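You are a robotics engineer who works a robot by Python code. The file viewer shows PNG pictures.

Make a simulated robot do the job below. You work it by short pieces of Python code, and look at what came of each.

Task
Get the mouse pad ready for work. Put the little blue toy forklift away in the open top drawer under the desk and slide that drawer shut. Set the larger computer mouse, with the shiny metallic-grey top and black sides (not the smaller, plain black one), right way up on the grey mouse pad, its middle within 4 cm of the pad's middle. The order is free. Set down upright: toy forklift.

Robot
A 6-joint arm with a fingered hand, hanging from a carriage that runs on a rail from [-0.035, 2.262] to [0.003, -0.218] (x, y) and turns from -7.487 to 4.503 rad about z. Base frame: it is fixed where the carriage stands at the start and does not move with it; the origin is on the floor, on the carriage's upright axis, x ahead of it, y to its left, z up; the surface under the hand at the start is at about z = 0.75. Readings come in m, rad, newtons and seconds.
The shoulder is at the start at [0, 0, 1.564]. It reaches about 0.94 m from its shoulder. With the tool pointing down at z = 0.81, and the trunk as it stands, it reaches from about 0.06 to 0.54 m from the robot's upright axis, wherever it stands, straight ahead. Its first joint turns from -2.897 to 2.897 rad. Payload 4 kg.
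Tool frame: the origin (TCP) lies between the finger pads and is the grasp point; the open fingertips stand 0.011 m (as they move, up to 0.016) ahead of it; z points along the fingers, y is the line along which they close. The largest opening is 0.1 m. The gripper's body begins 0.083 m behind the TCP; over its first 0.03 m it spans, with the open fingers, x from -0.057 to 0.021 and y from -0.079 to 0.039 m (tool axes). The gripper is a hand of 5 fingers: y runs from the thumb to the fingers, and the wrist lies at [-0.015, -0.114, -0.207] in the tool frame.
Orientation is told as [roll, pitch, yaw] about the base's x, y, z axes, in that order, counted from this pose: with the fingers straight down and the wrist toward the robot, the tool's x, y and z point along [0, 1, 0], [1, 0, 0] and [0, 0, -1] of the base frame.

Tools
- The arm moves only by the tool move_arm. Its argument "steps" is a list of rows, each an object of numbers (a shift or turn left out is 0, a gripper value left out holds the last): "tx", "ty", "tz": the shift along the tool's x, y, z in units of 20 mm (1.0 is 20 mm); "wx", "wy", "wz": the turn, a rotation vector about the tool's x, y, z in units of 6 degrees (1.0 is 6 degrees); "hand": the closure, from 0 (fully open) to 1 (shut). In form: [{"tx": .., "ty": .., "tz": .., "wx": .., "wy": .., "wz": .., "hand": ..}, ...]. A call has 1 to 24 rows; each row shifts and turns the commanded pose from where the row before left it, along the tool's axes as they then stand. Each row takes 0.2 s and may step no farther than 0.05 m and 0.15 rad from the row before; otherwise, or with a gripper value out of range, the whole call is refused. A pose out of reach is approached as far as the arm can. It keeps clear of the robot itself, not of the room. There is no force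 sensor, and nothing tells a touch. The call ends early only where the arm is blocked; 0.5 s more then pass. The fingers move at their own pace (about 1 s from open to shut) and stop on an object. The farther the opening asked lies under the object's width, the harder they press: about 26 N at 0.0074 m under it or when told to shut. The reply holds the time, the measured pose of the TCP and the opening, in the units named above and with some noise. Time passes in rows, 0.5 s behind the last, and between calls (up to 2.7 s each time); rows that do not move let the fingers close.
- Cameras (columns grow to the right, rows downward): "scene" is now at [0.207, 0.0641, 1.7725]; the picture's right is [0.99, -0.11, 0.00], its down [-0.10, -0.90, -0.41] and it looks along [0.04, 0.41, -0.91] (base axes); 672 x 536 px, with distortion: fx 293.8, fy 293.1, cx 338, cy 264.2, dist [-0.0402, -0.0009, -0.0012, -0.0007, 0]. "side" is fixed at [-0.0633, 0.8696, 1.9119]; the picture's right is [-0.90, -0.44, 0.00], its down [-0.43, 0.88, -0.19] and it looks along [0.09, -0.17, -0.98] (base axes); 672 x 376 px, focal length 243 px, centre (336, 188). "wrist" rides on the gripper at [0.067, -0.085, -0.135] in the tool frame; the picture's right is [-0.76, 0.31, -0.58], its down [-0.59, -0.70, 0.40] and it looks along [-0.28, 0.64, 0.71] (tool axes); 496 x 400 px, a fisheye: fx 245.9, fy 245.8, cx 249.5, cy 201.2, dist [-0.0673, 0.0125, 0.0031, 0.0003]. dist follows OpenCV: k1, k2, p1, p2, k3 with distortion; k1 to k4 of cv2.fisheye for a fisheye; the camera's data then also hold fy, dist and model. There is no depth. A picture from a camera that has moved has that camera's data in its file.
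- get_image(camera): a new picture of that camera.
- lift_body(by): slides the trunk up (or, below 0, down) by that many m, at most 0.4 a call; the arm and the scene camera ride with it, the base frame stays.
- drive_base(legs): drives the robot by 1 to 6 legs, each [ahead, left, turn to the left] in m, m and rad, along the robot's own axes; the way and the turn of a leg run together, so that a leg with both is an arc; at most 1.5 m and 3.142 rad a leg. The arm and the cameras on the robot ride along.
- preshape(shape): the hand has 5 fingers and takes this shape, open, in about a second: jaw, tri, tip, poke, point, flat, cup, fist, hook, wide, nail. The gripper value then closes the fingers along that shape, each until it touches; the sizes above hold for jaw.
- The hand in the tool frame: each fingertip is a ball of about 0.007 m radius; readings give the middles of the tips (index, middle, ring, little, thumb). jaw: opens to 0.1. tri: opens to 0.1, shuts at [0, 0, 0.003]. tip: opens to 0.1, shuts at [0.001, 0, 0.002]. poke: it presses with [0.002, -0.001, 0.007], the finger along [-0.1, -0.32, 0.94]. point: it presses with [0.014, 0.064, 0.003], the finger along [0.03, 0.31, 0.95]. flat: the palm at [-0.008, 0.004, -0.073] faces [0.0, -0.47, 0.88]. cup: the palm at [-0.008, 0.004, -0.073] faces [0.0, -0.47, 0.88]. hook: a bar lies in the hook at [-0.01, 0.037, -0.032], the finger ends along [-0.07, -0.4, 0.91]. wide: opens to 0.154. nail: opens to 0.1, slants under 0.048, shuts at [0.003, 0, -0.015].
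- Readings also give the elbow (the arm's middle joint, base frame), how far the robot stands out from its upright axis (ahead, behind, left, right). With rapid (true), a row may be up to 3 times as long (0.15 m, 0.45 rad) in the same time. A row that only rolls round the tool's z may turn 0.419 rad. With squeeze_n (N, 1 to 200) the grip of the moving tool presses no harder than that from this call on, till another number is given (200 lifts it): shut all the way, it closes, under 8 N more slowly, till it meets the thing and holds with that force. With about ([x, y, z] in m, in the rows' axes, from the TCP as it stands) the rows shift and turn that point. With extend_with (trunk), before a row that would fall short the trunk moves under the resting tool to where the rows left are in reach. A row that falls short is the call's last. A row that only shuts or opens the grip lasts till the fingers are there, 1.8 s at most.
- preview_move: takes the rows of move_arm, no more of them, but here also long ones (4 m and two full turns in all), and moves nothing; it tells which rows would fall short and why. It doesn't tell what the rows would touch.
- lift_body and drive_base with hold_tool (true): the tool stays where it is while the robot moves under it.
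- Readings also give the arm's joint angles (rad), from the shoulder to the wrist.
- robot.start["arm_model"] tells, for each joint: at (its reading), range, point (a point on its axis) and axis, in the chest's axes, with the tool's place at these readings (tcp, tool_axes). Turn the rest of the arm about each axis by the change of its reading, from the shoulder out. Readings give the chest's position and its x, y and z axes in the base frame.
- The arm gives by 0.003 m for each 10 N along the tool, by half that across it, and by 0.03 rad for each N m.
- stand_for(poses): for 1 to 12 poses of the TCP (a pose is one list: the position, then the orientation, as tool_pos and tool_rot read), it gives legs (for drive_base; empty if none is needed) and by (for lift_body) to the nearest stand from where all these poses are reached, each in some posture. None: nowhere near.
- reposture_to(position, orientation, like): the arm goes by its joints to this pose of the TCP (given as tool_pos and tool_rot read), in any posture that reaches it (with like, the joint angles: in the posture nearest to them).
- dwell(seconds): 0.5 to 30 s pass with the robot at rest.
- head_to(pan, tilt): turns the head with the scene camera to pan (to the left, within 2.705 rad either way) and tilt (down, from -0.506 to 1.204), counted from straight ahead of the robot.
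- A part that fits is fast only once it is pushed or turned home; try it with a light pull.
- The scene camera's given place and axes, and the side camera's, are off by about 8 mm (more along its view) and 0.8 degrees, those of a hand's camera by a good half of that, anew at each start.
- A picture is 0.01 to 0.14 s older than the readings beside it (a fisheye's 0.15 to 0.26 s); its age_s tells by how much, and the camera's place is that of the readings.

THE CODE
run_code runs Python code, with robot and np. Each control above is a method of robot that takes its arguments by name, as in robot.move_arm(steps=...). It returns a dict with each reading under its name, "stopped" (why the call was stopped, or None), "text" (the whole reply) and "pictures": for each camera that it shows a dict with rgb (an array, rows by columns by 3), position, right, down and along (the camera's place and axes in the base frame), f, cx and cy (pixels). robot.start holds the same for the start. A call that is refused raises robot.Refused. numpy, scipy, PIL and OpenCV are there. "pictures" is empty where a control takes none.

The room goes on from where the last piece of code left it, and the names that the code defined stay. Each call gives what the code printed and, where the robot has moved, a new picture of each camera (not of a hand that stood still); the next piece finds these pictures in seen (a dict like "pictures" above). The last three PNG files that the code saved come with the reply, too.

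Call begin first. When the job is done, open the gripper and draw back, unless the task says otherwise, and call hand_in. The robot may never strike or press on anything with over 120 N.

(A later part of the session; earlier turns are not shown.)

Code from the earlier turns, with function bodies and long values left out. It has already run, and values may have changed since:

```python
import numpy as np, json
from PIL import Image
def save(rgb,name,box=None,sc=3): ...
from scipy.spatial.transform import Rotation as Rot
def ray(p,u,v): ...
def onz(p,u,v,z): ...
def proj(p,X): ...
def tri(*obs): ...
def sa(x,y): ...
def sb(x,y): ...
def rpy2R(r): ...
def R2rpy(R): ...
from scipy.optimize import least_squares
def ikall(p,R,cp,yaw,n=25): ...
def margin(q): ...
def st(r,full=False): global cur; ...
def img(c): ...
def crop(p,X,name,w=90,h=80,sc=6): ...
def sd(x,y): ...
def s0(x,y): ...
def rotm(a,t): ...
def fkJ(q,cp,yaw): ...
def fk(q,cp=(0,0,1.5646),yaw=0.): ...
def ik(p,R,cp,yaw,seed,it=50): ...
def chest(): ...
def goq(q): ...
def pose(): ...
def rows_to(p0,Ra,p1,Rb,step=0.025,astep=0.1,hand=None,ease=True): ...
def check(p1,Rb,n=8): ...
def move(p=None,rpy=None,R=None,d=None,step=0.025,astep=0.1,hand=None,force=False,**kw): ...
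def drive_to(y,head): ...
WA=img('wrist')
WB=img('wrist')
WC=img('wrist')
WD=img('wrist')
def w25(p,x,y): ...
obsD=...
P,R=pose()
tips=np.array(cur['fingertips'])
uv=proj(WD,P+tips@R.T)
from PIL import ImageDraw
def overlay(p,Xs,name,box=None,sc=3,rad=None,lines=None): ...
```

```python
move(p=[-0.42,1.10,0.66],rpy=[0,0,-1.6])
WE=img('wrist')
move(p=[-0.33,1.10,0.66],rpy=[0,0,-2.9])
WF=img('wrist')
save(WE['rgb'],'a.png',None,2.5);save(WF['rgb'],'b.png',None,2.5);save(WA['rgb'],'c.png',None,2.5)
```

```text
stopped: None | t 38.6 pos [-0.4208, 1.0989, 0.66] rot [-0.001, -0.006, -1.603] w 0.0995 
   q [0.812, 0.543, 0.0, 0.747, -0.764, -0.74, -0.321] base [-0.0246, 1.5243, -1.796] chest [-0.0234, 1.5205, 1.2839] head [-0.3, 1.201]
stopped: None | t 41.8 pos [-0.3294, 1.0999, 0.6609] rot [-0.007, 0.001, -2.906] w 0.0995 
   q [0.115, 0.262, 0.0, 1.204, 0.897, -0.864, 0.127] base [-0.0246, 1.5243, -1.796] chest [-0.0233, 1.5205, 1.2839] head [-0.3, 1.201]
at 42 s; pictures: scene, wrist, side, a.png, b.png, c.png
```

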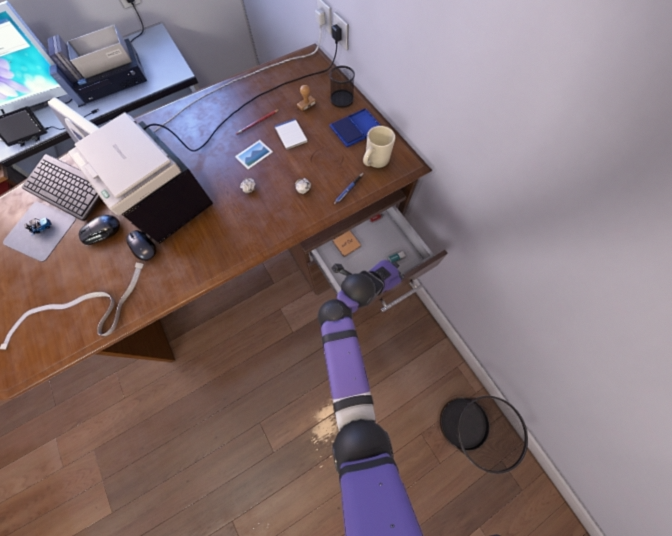

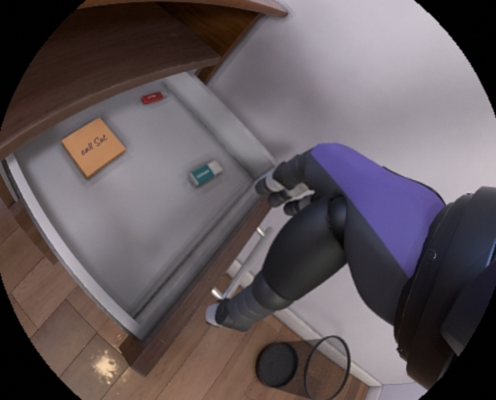

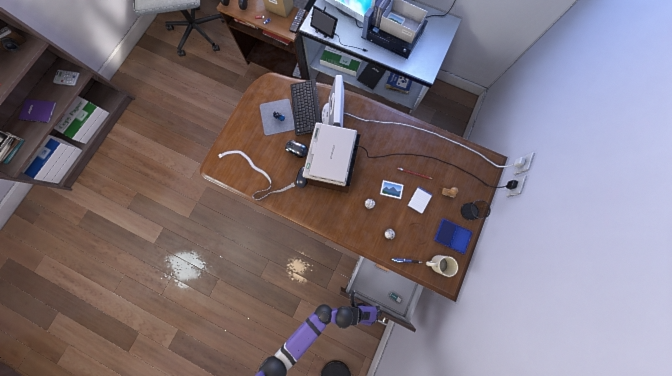

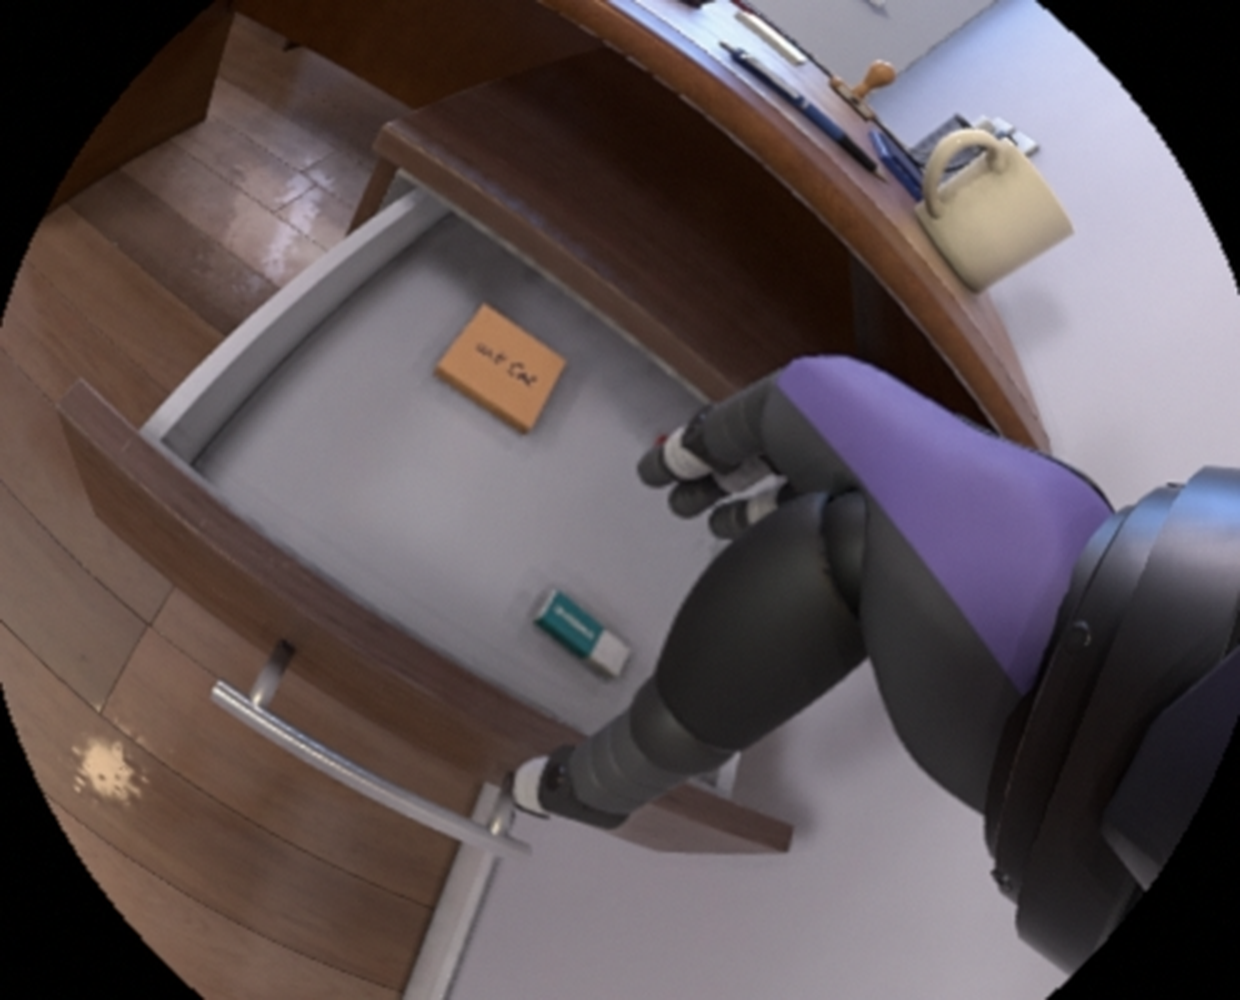

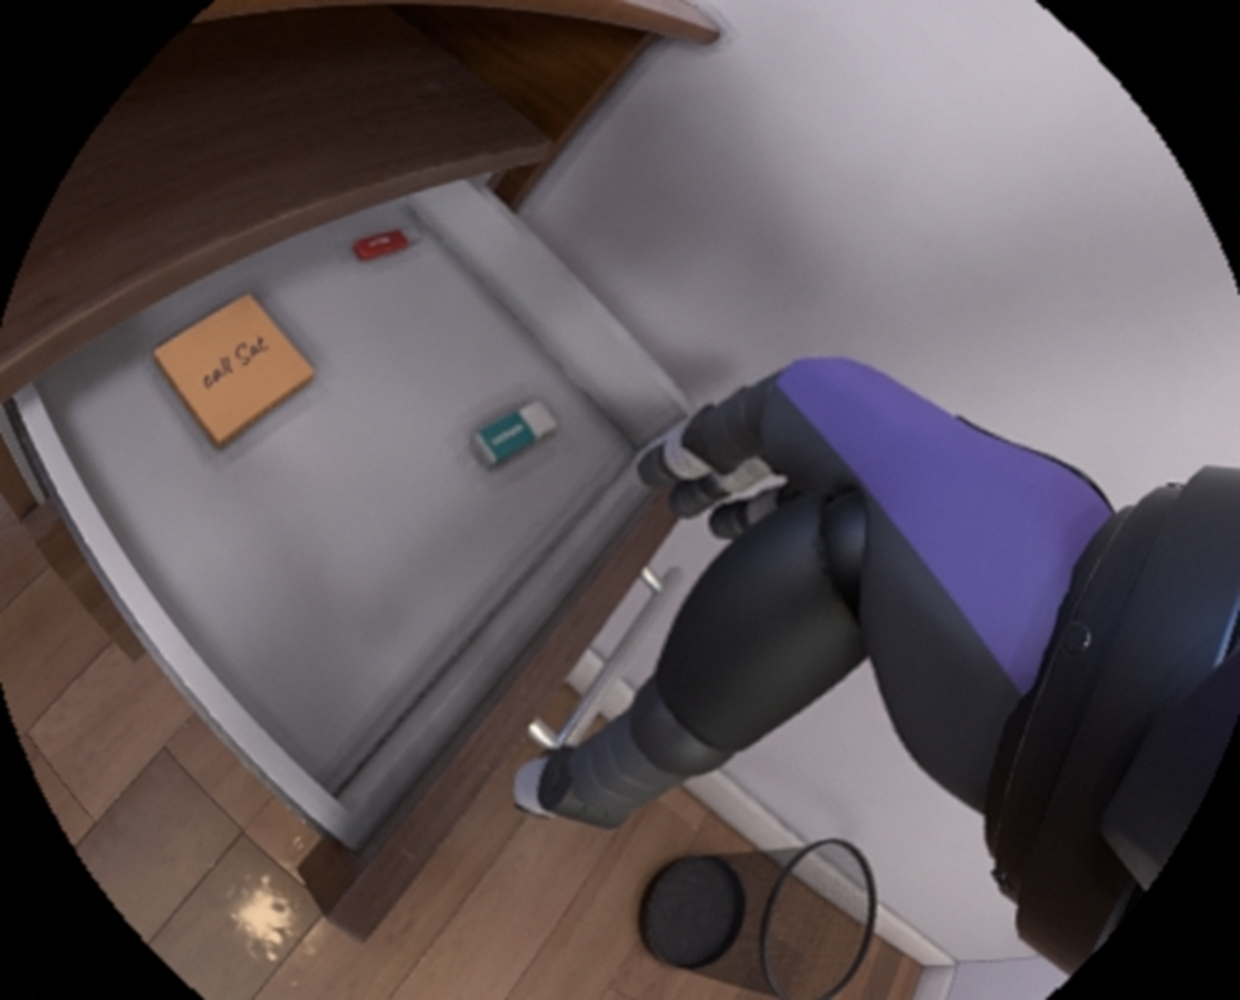

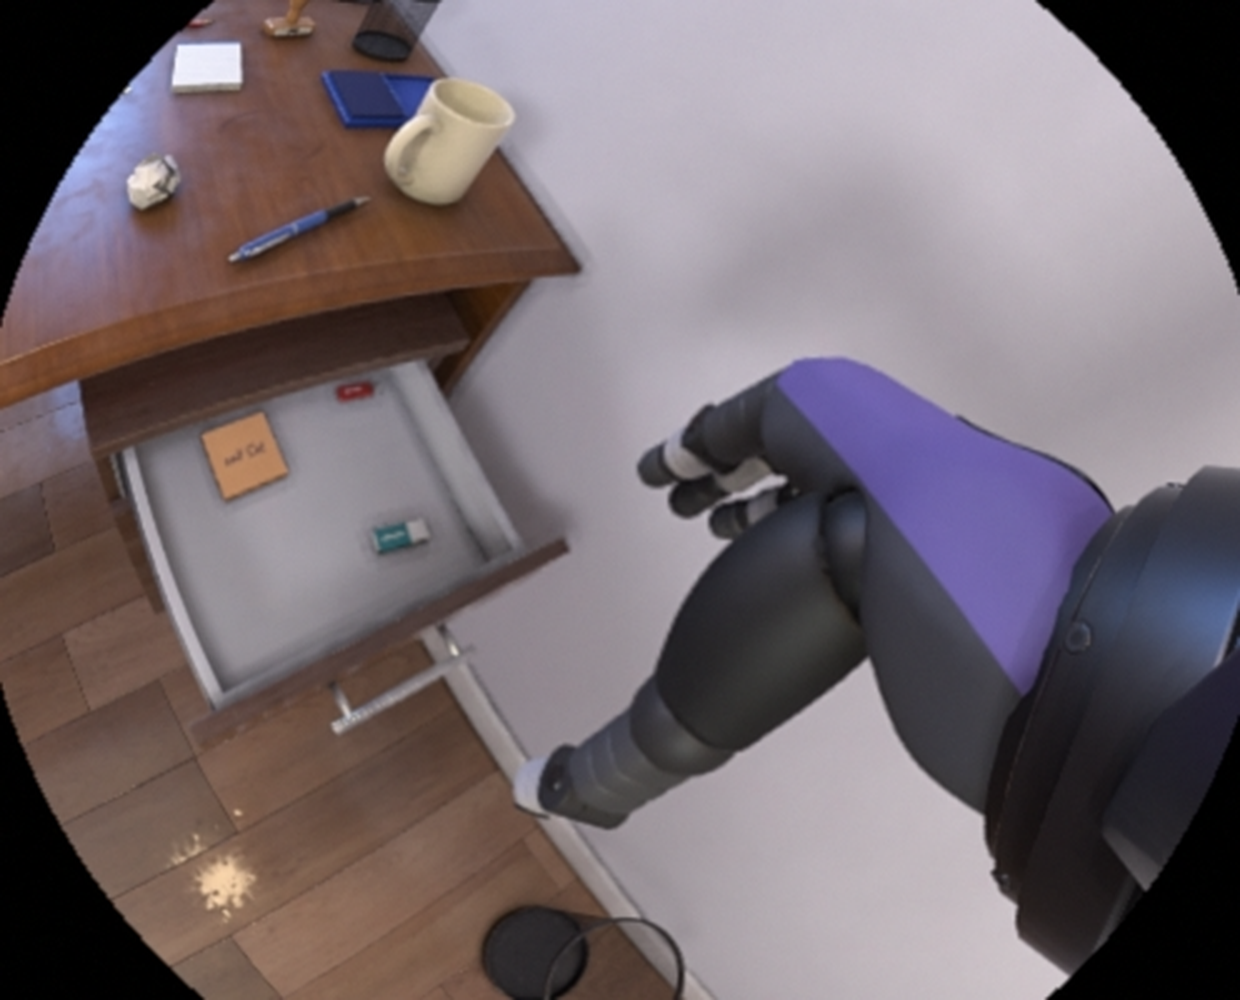

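```python
add={'noteTL':[(WE,485,304),(WF,155,351),(WA,203,433)],'noteTR':[(WE,567,361),(WF,249,295),(WA,263,411)],
'noteBR':[(WE,527,425),(WF,314,370),(WA,289,469)],'noteBL':[(WE,435,367),(WF,219,441),(WA,227,497)],'noteBLlow':[(WE,437,376),(WF,222,449)],
'eraser':[(WE,574,621),(WF,507,435),(WA,393,538)],'red':[(WF,380,242),(WA,353,390)],'pedtop':[(WF,551,143),(WA,470,342)],
'post1':[(WE,286,647),(WA,337,688)],'hend1':[(WE,216,690),(WA,335,727)],'hend2':[(WE,530,851),(WF,674,570),(WA,471,651)],
'frontIn':[(WE,80,380),(WF,325,918)],'frontOut':[(WE,57,407),(WF,362,940)],'deskc':[(WF,720,36),(WA,580,270)]}
for k,v in add.items(): obsD[k]=obsD[k]+v
obsD['frontFarOut']=[(WC,804,340),(WE,787,851),(WA,569,548)]
obsD['frontFarIn']=[(WC,797,327),(WE,793,826),(WA,563,537)]
obsD['floorFar']=[(WF,636,447),(WA,489,561)]
obsD['pedNear']=[(WC,240,88),(WE,386,124)]
OBS={k:[w25(*o) for o in v] for k,v in obsD.items() if k not in('lowerfront','lowerfrontTop')}
CAM_T=np.array([0.067,-0.085,-0.135])
def corr(p,x):
    C=np.stack([p['right'],p['down'],p['along']],1);u,_,vt=np.linalg.svd(C);C=u@vt
    C2=C@Rot.from_rotvec(x[:3]).as_matrix()
    q=dict(p);q.update(position=p['position']+C@x[3:6],right=C2[:,0],down=C2[:,1],along=C2[:,2]);return q
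tipobs=[((408,283),0),((472,347),1),((557,392),2),((178,925),4)]
tipW=P+tips@R.T
def calib(OBS,usetips=True):
    keys=list(OBS);X0=np.array([tri(*OBS[k])[0] for k in keys])
    def f(z):
        x=z[:6];X=z[6:].reshape(-1,3);res=[];cache={}
        for k,Xi in zip(keys,X):
            for p,u,v in OBS[k]:
                if id(p) not in cache: cache[id(p)]=corr(p,x)
                res+=list((proj(cache[id(p)],Xi)[0]-[u,v])/0.7)
        if usetips:
            pc=corr(WD,x)
            for (a,b),i in tipobs: res+=list((proj(pc,tipW[i])[0]-[180+a/5-.4,130+b/5-.4])/(1.5 if i<4 else 3))
        return np.r_[res,x[:3]/0.006,x[3:]/0.004]
    r=least_squares(f,np.r_[np.zeros(6),X0.ravel()],loss='soft_l1',x_scale=0.01)
    cov=np.linalg.inv(r.jac.T@r.jac);sd_=np.sqrt(np.diag(cov))
    print('x',r.x[:6],'sd',sd_[:6],'rms',np.sqrt(np.mean(r.fun**2)))
    for k,Xi,s in zip(keys,r.x[6:].reshape(-1,3),sd_[6:].reshape(-1,3)): print(k,Xi,s)
    return r.x[:6]
XW0=calib(OBS,False);XW=calib(OBS,True)
```

```text
x [ 0.0007  0.0115  0.001  -0.0035  0.006  -0.0103] sd [0.0024 0.0026 0.0024 0.0053 0.0037 0.0065] rms 1.2485943837538764
noteTL [-0.3182  0.8485  0.4983] [0.0011 0.0027 0.0094]
noteTR [-0.3941  0.8449  0.4995] [0.0017 0.0026 0.0094]
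noteBR [-0.3971  0.919   0.4984] [0.0015 0.0019 0.0094]
noteBL [-0.3223  0.9227  0.4948] [0.0008 0.0018 0.0093]
noteBLlow [-0.3248  0.9231  0.4877] [0.0011 0.0023 0.0094]
eraser [-0.4762  1.0248  0.5006] [0.0017 0.0012 0.0093]
red [-0.5061  0.8501  0.5003] [0.0034 0.003  0.0097]
pedtop [-0.6057  0.8773  0.6019] [0.0039 0.0032 0.0095]
post1 [-0.3431  1.131   0.5123] [0.001  0.0008 0.0093]
post2 [-0.4755  1.1285  0.512 ] [0.0032 0.0015 0.0098]
hend1 [-0.325   1.168   0.5122] [0.001  0.0008 0.0093]
hend2 [-0.4917  1.1644  0.5162] [0.0023 0.0011 0.0098]
frontIn [-0.1972  1.1133  0.5677] [0.0008 0.0007 0.0091]
frontOut [-0.1981  1.1293  0.5665] [0.0008 0.0008 0.0091]
deskc [-0.6514  0.9011  0.7421] [0.0037 0.0023 0.0093]
frontFarOut [-0.6095  1.1261  0.575 ] [0.0053 0.0022 0.01  ]
frontFarIn [-0.6087  1.1123  0.5767] [0.005  0.0022 0.0099]
floorFar [-0.5659  1.0905  0.4969] [0.0048 0.0016 0.0102]
pedNear [-0.192   0.8695  0.5913] [0.0013 0.0027 0.0093]
x [-0.0001  0.011  -0.0007 -0.0026  0.0043 -0.011 ] sd [0.0024 0.0026 0.0024 0.001  0.001  0.0014] rms 1.2463687143642093
noteTL [-0.3181  0.8487  0.5002] [0.0011 0.0027 0.0029]
noteTR [-0.3937  0.8452  0.5014] [0.0016 0.0025 0.0027]
noteBR [-0.397   0.9188  0.5002] [0.0015 0.002  0.0028]
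noteBL [-0.3223  0.9226  0.4967] [0.0009 0.0019 0.0027]
noteBLlow [-0.3247  0.9231  0.4897] [0.001  0.0024 0.0031]
eraser [-0.4757  1.0244  0.5027] [0.0016 0.0011 0.0025]
red [-0.5058  0.8499  0.5018] [0.0033 0.003  0.0036]
pedtop [-0.6054  0.8766  0.6031] [0.004  0.0032 0.003 ]
post1 [-0.3431  1.1305  0.5145] [0.001  0.0008 0.0024]
post2 [-0.4758  1.1277  0.5135] [0.0031 0.0015 0.0038]
hend1 [-0.325   1.1674  0.5144] [0.001  0.0008 0.0029]
hend2 [-0.4913  1.1636  0.5185] [0.0024 0.0011 0.0038]
frontIn [-0.1976  1.1128  0.5696] [0.0008 0.0007 0.0017]
frontOut [-0.1984  1.1287  0.5684] [0.0008 0.0008 0.0017]
deskc [-0.6512  0.9002  0.7431] [0.0036 0.0022 0.0021]
frontFarOut [-0.6102  1.1249  0.576 ] [0.0052 0.0022 0.0042]
frontFarIn [-0.6093  1.1111  0.5778] [0.005  0.0021 0.0041]
floorFar [-0.5661  1.0898  0.4985] [0.0047 0.0015 0.0051]
pedNear [-0.1919  0.8698  0.593 ] [0.0012 0.0027 0.0026]
at 42 s; pictures: none, as the robot has not moved
```

```python
st(robot.lift_body(by=0.28))
drive_to(1.52,0.0)
move(p=[0.44,1.22,0.95],rpy=[0,0,-np.pi/2])
st(robot.head_to(pan=-0.6,tilt=1.2))
drive_to(0.88,0.0)
```

```text
stopped: None | t 45.8 pos [-0.3305, 1.1, 0.9399] rot [-0.006, 0.0, -2.902] w 0.0995 
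   q [0.115, 0.26, 0.0, 1.21, 0.899, -0.867, 0.122] base [-0.0246, 1.5243, -1.796] chest [-0.0234, 1.5204, 1.564] head [-0.3, 1.201]
stopped: None | t 50.6 pos [0.4565, 1.3194, 0.9398] rot [-0.004, 0.0, -1.098] w 0.0995 
   q [0.115, 0.26, 0.0, 1.211, 0.901, -0.867, 0.119] base [-0.0229, 1.5224, 0.015] chest [-0.0234, 1.5203, 1.564] head [-0.3, 1.201]
stopped: None | t 52.0 pos [0.4393, 1.2213, 0.9517] rot [-0.002, 0.001, -1.57] w 0.0995 
   q [0.26, 0.487, 0.0, 0.88, 1.087, -0.852, 0.3] base [-0.0229, 1.5224, 0.015] chest [-0.0234, 1.5204, 1.564] head [-0.3, 1.201]
stopped: None | t 53.2 pos [0.4396, 1.2224, 0.9509] rot [-0.001, -0.003, -1.568] w 0.0995 
   q [0.258, 0.487, 0.0, 0.88, 1.089, -0.85, 0.298] base [-0.0229, 1.5224, 0.015] chest [-0.0234, 1.5204, 1.564] head [-0.6, 1.201]
stopped: None | t 57.0 pos [0.4476, 0.5785, 0.952] rot [-0.002, -0.001, -1.577] w 0.0995 
   q [0.258, 0.489, 0.0, 0.88, 1.087, -0.85, 0.298] base [-0.0143, 0.8822, -0.0] chest [-0.0134, 0.8819, 1.5634] head [-0.6, 1.201]
at 57 s; pictures: scene, wrist, side
```

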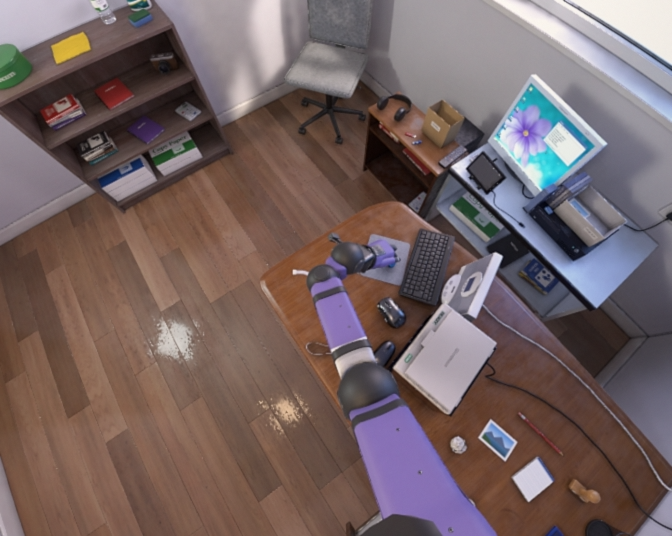

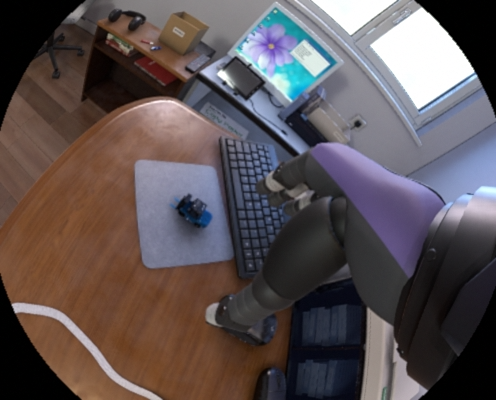

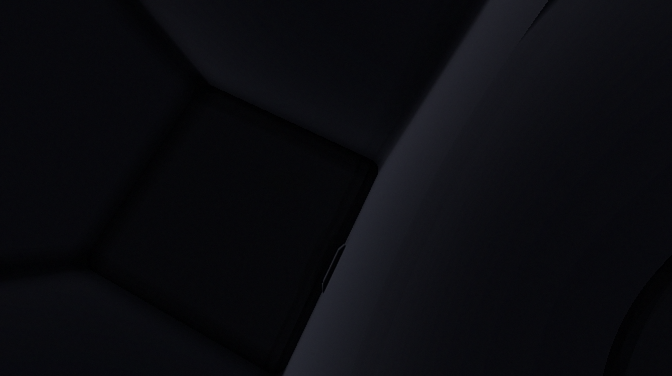

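```python
V1=img('wrist')
st(robot.lift_body(by=-0.11))
V2=img('wrist')
move(p=[0.35,0.64,0.84],rpy=[0,0,-np.pi/2]);V3=img('wrist')
move(p=[0.45,0.50,0.84],rpy=[0,0,-1.0]);V4=img('wrist')
save(V2['rgb'],'a.png',None,2.5);save(V3['rgb'],'b.png',None,2.5);save(V4['rgb'],'c.png',None,2.5)
```

```text
stopped: None | t 58.9 pos [0.4486, 0.5785, 0.8417] rot [-0.002, -0.001, -1.577] w 0.0995 
   q [0.258, 0.489, 0.0, 0.878, 1.087, -0.85, 0.3] base [-0.0142, 0.8819, 0.002] chest [-0.0139, 0.882, 1.4533] head [-0.6, 1.201]
stopped: None | t 60.3 pos [0.3495, 0.6413, 0.8409] rot [0.003, -0.004, -1.566] w 0.0995 
   q [0.143, 0.166, 0.0, 1.37, 1.377, -0.916, 0.061] base [-0.0142, 0.8819, 0.002] chest [-0.0138, 0.882, 1.4532] head [-0.6, 1.201]
stopped: None | t 62.1 pos [0.4469, 0.4982, 0.8384] rot [-0.003, 0.007, -1.001] w 0.0995 
   q [0.6, 0.379, 0.0, 1.07, 0.353, -0.82, 0.068] base [-0.0142, 0.8819, 0.002] chest [-0.0139, 0.8821, 1.4532] head [-0.6, 1.201]
at 62 s; pictures: scene, wrist, side, a.png, b.png, c.png
```

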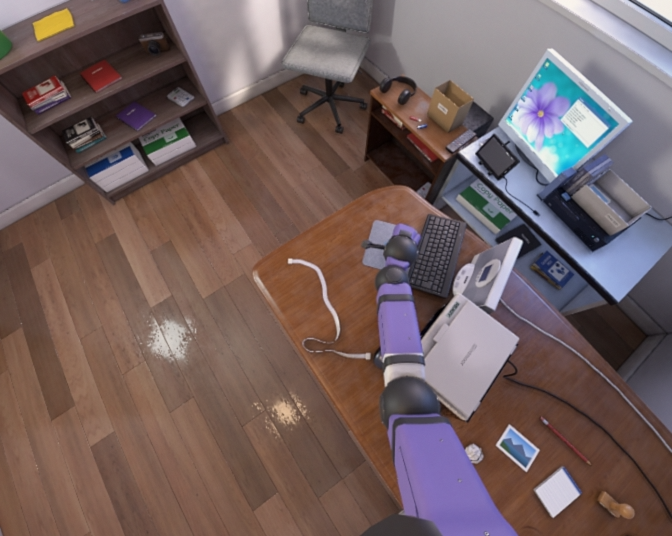

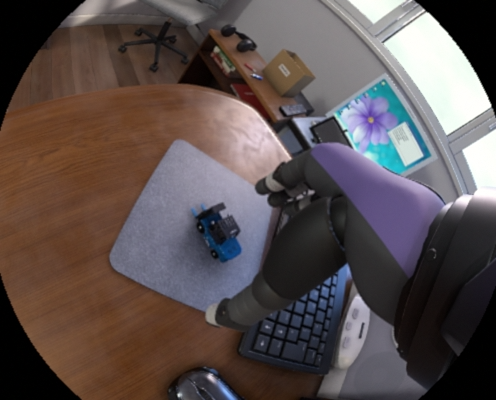

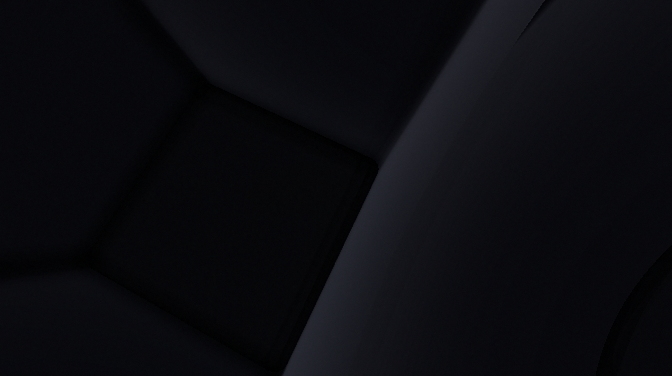

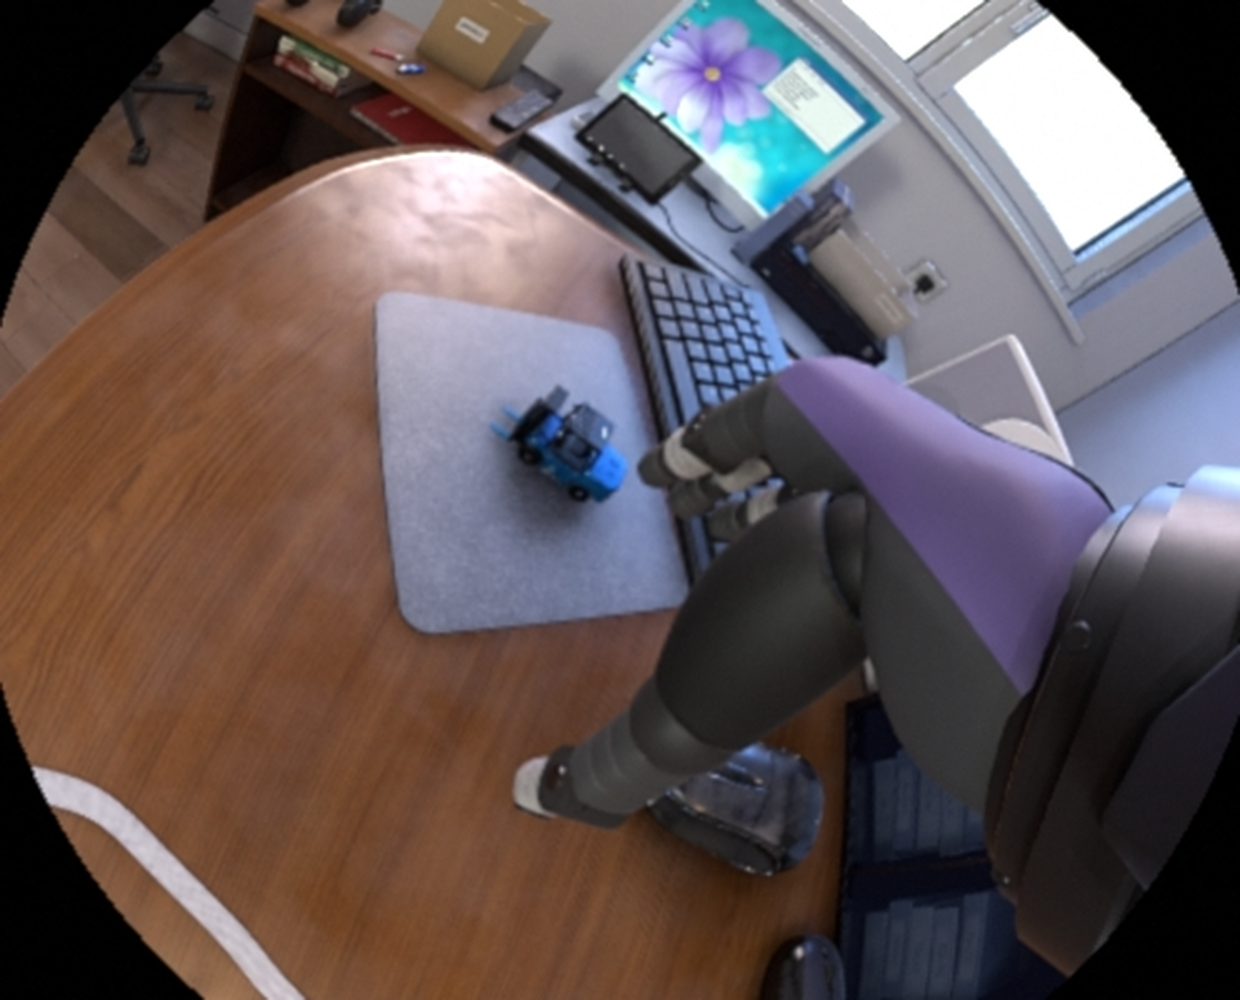

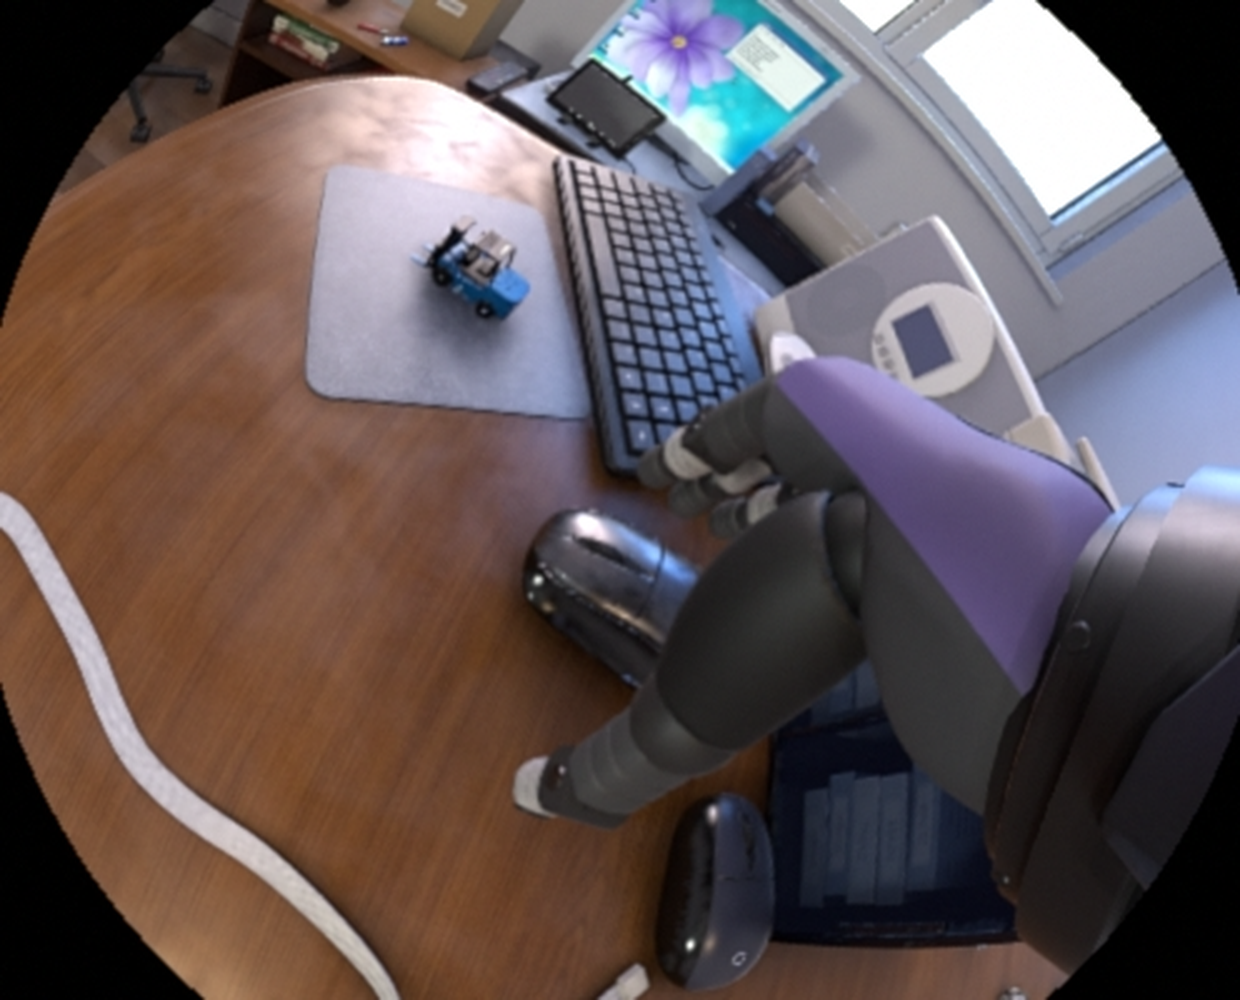

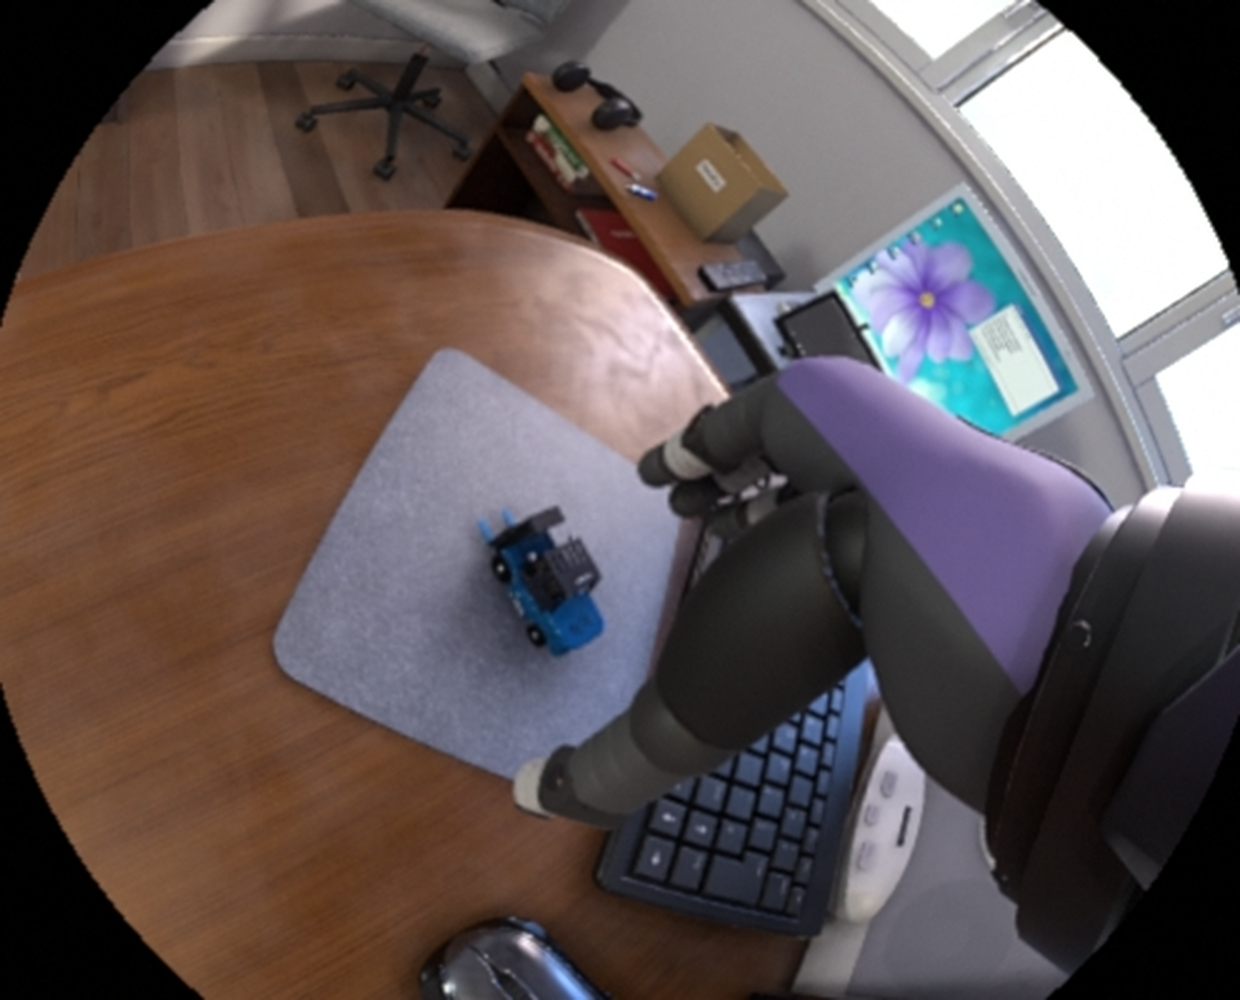

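```python
F0=[0.468,0.465,0.77]
k2=crop(V2,F0,'a.png',45,45,11);k3=crop(V3,F0,'b.png',45,45,11);k4=crop(V4,F0,'c.png',45,45,11)
```

```text
a.png (184, 129, 274, 219) 11
b.png (146, 58, 236, 148) 11
c.png (177, 187, 267, 277) 11
at 62 s; pictures: a.png, b.png, c.png
```

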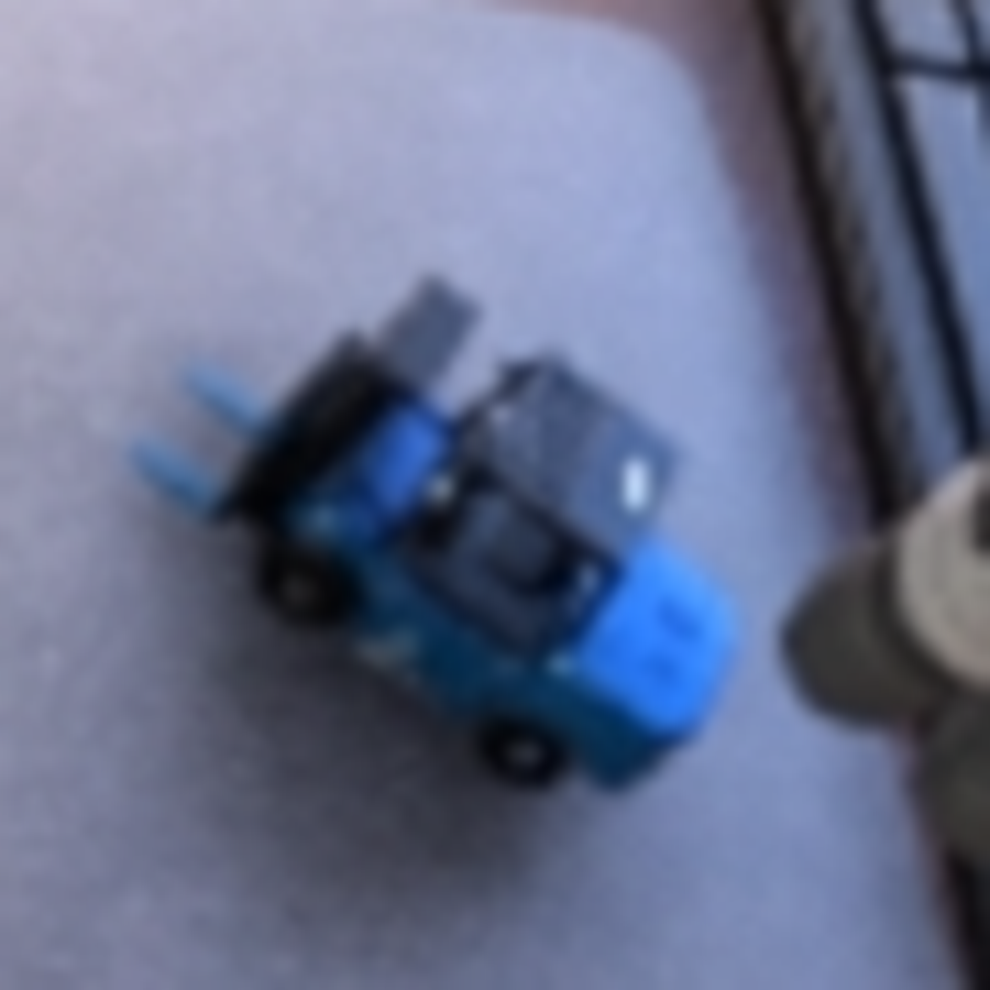

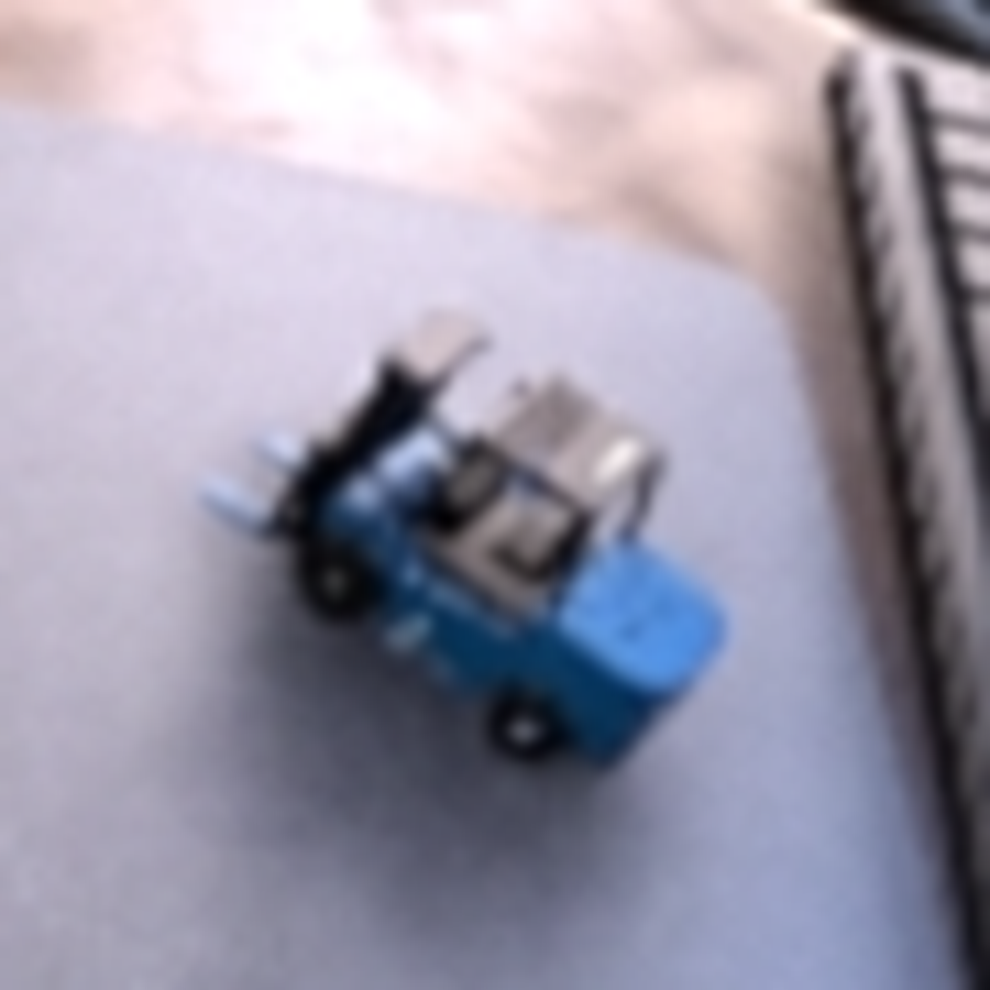

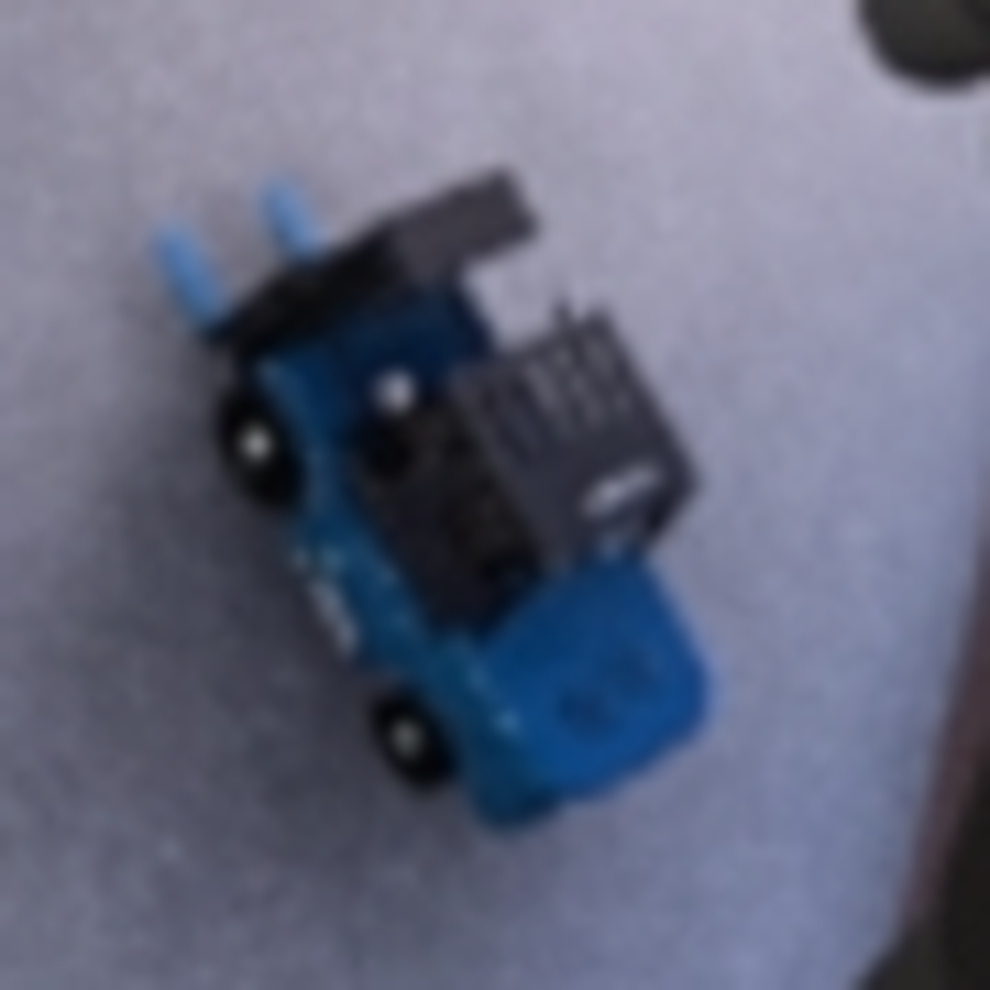

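```python
move(p=[0.42,0.53,0.84],rpy=[0,0,-1.9]);V5=img('wrist')
k5=crop(V5,F0,'a.png',45,45,11);save(V5['rgb'],'b.png',None,2.5);save(V1['rgb'],'c.png',None,2.5)
```

```text
stopped: None | t 64.3 pos [0.421, 0.5309, 0.8403] rot [0.005, -0.001, -1.903] w 0.0995 
   q [0.347, 0.667, 0.0, 0.532, 1.107, -0.833, 0.581] base [-0.0142, 0.8819, 0.002] chest [-0.0139, 0.882, 1.4532] head [-0.6, 1.201]
a.png (126, 145, 216, 235) 11
at 64 s; pictures: scene, wrist, side, a.png, b.png, c.png
```

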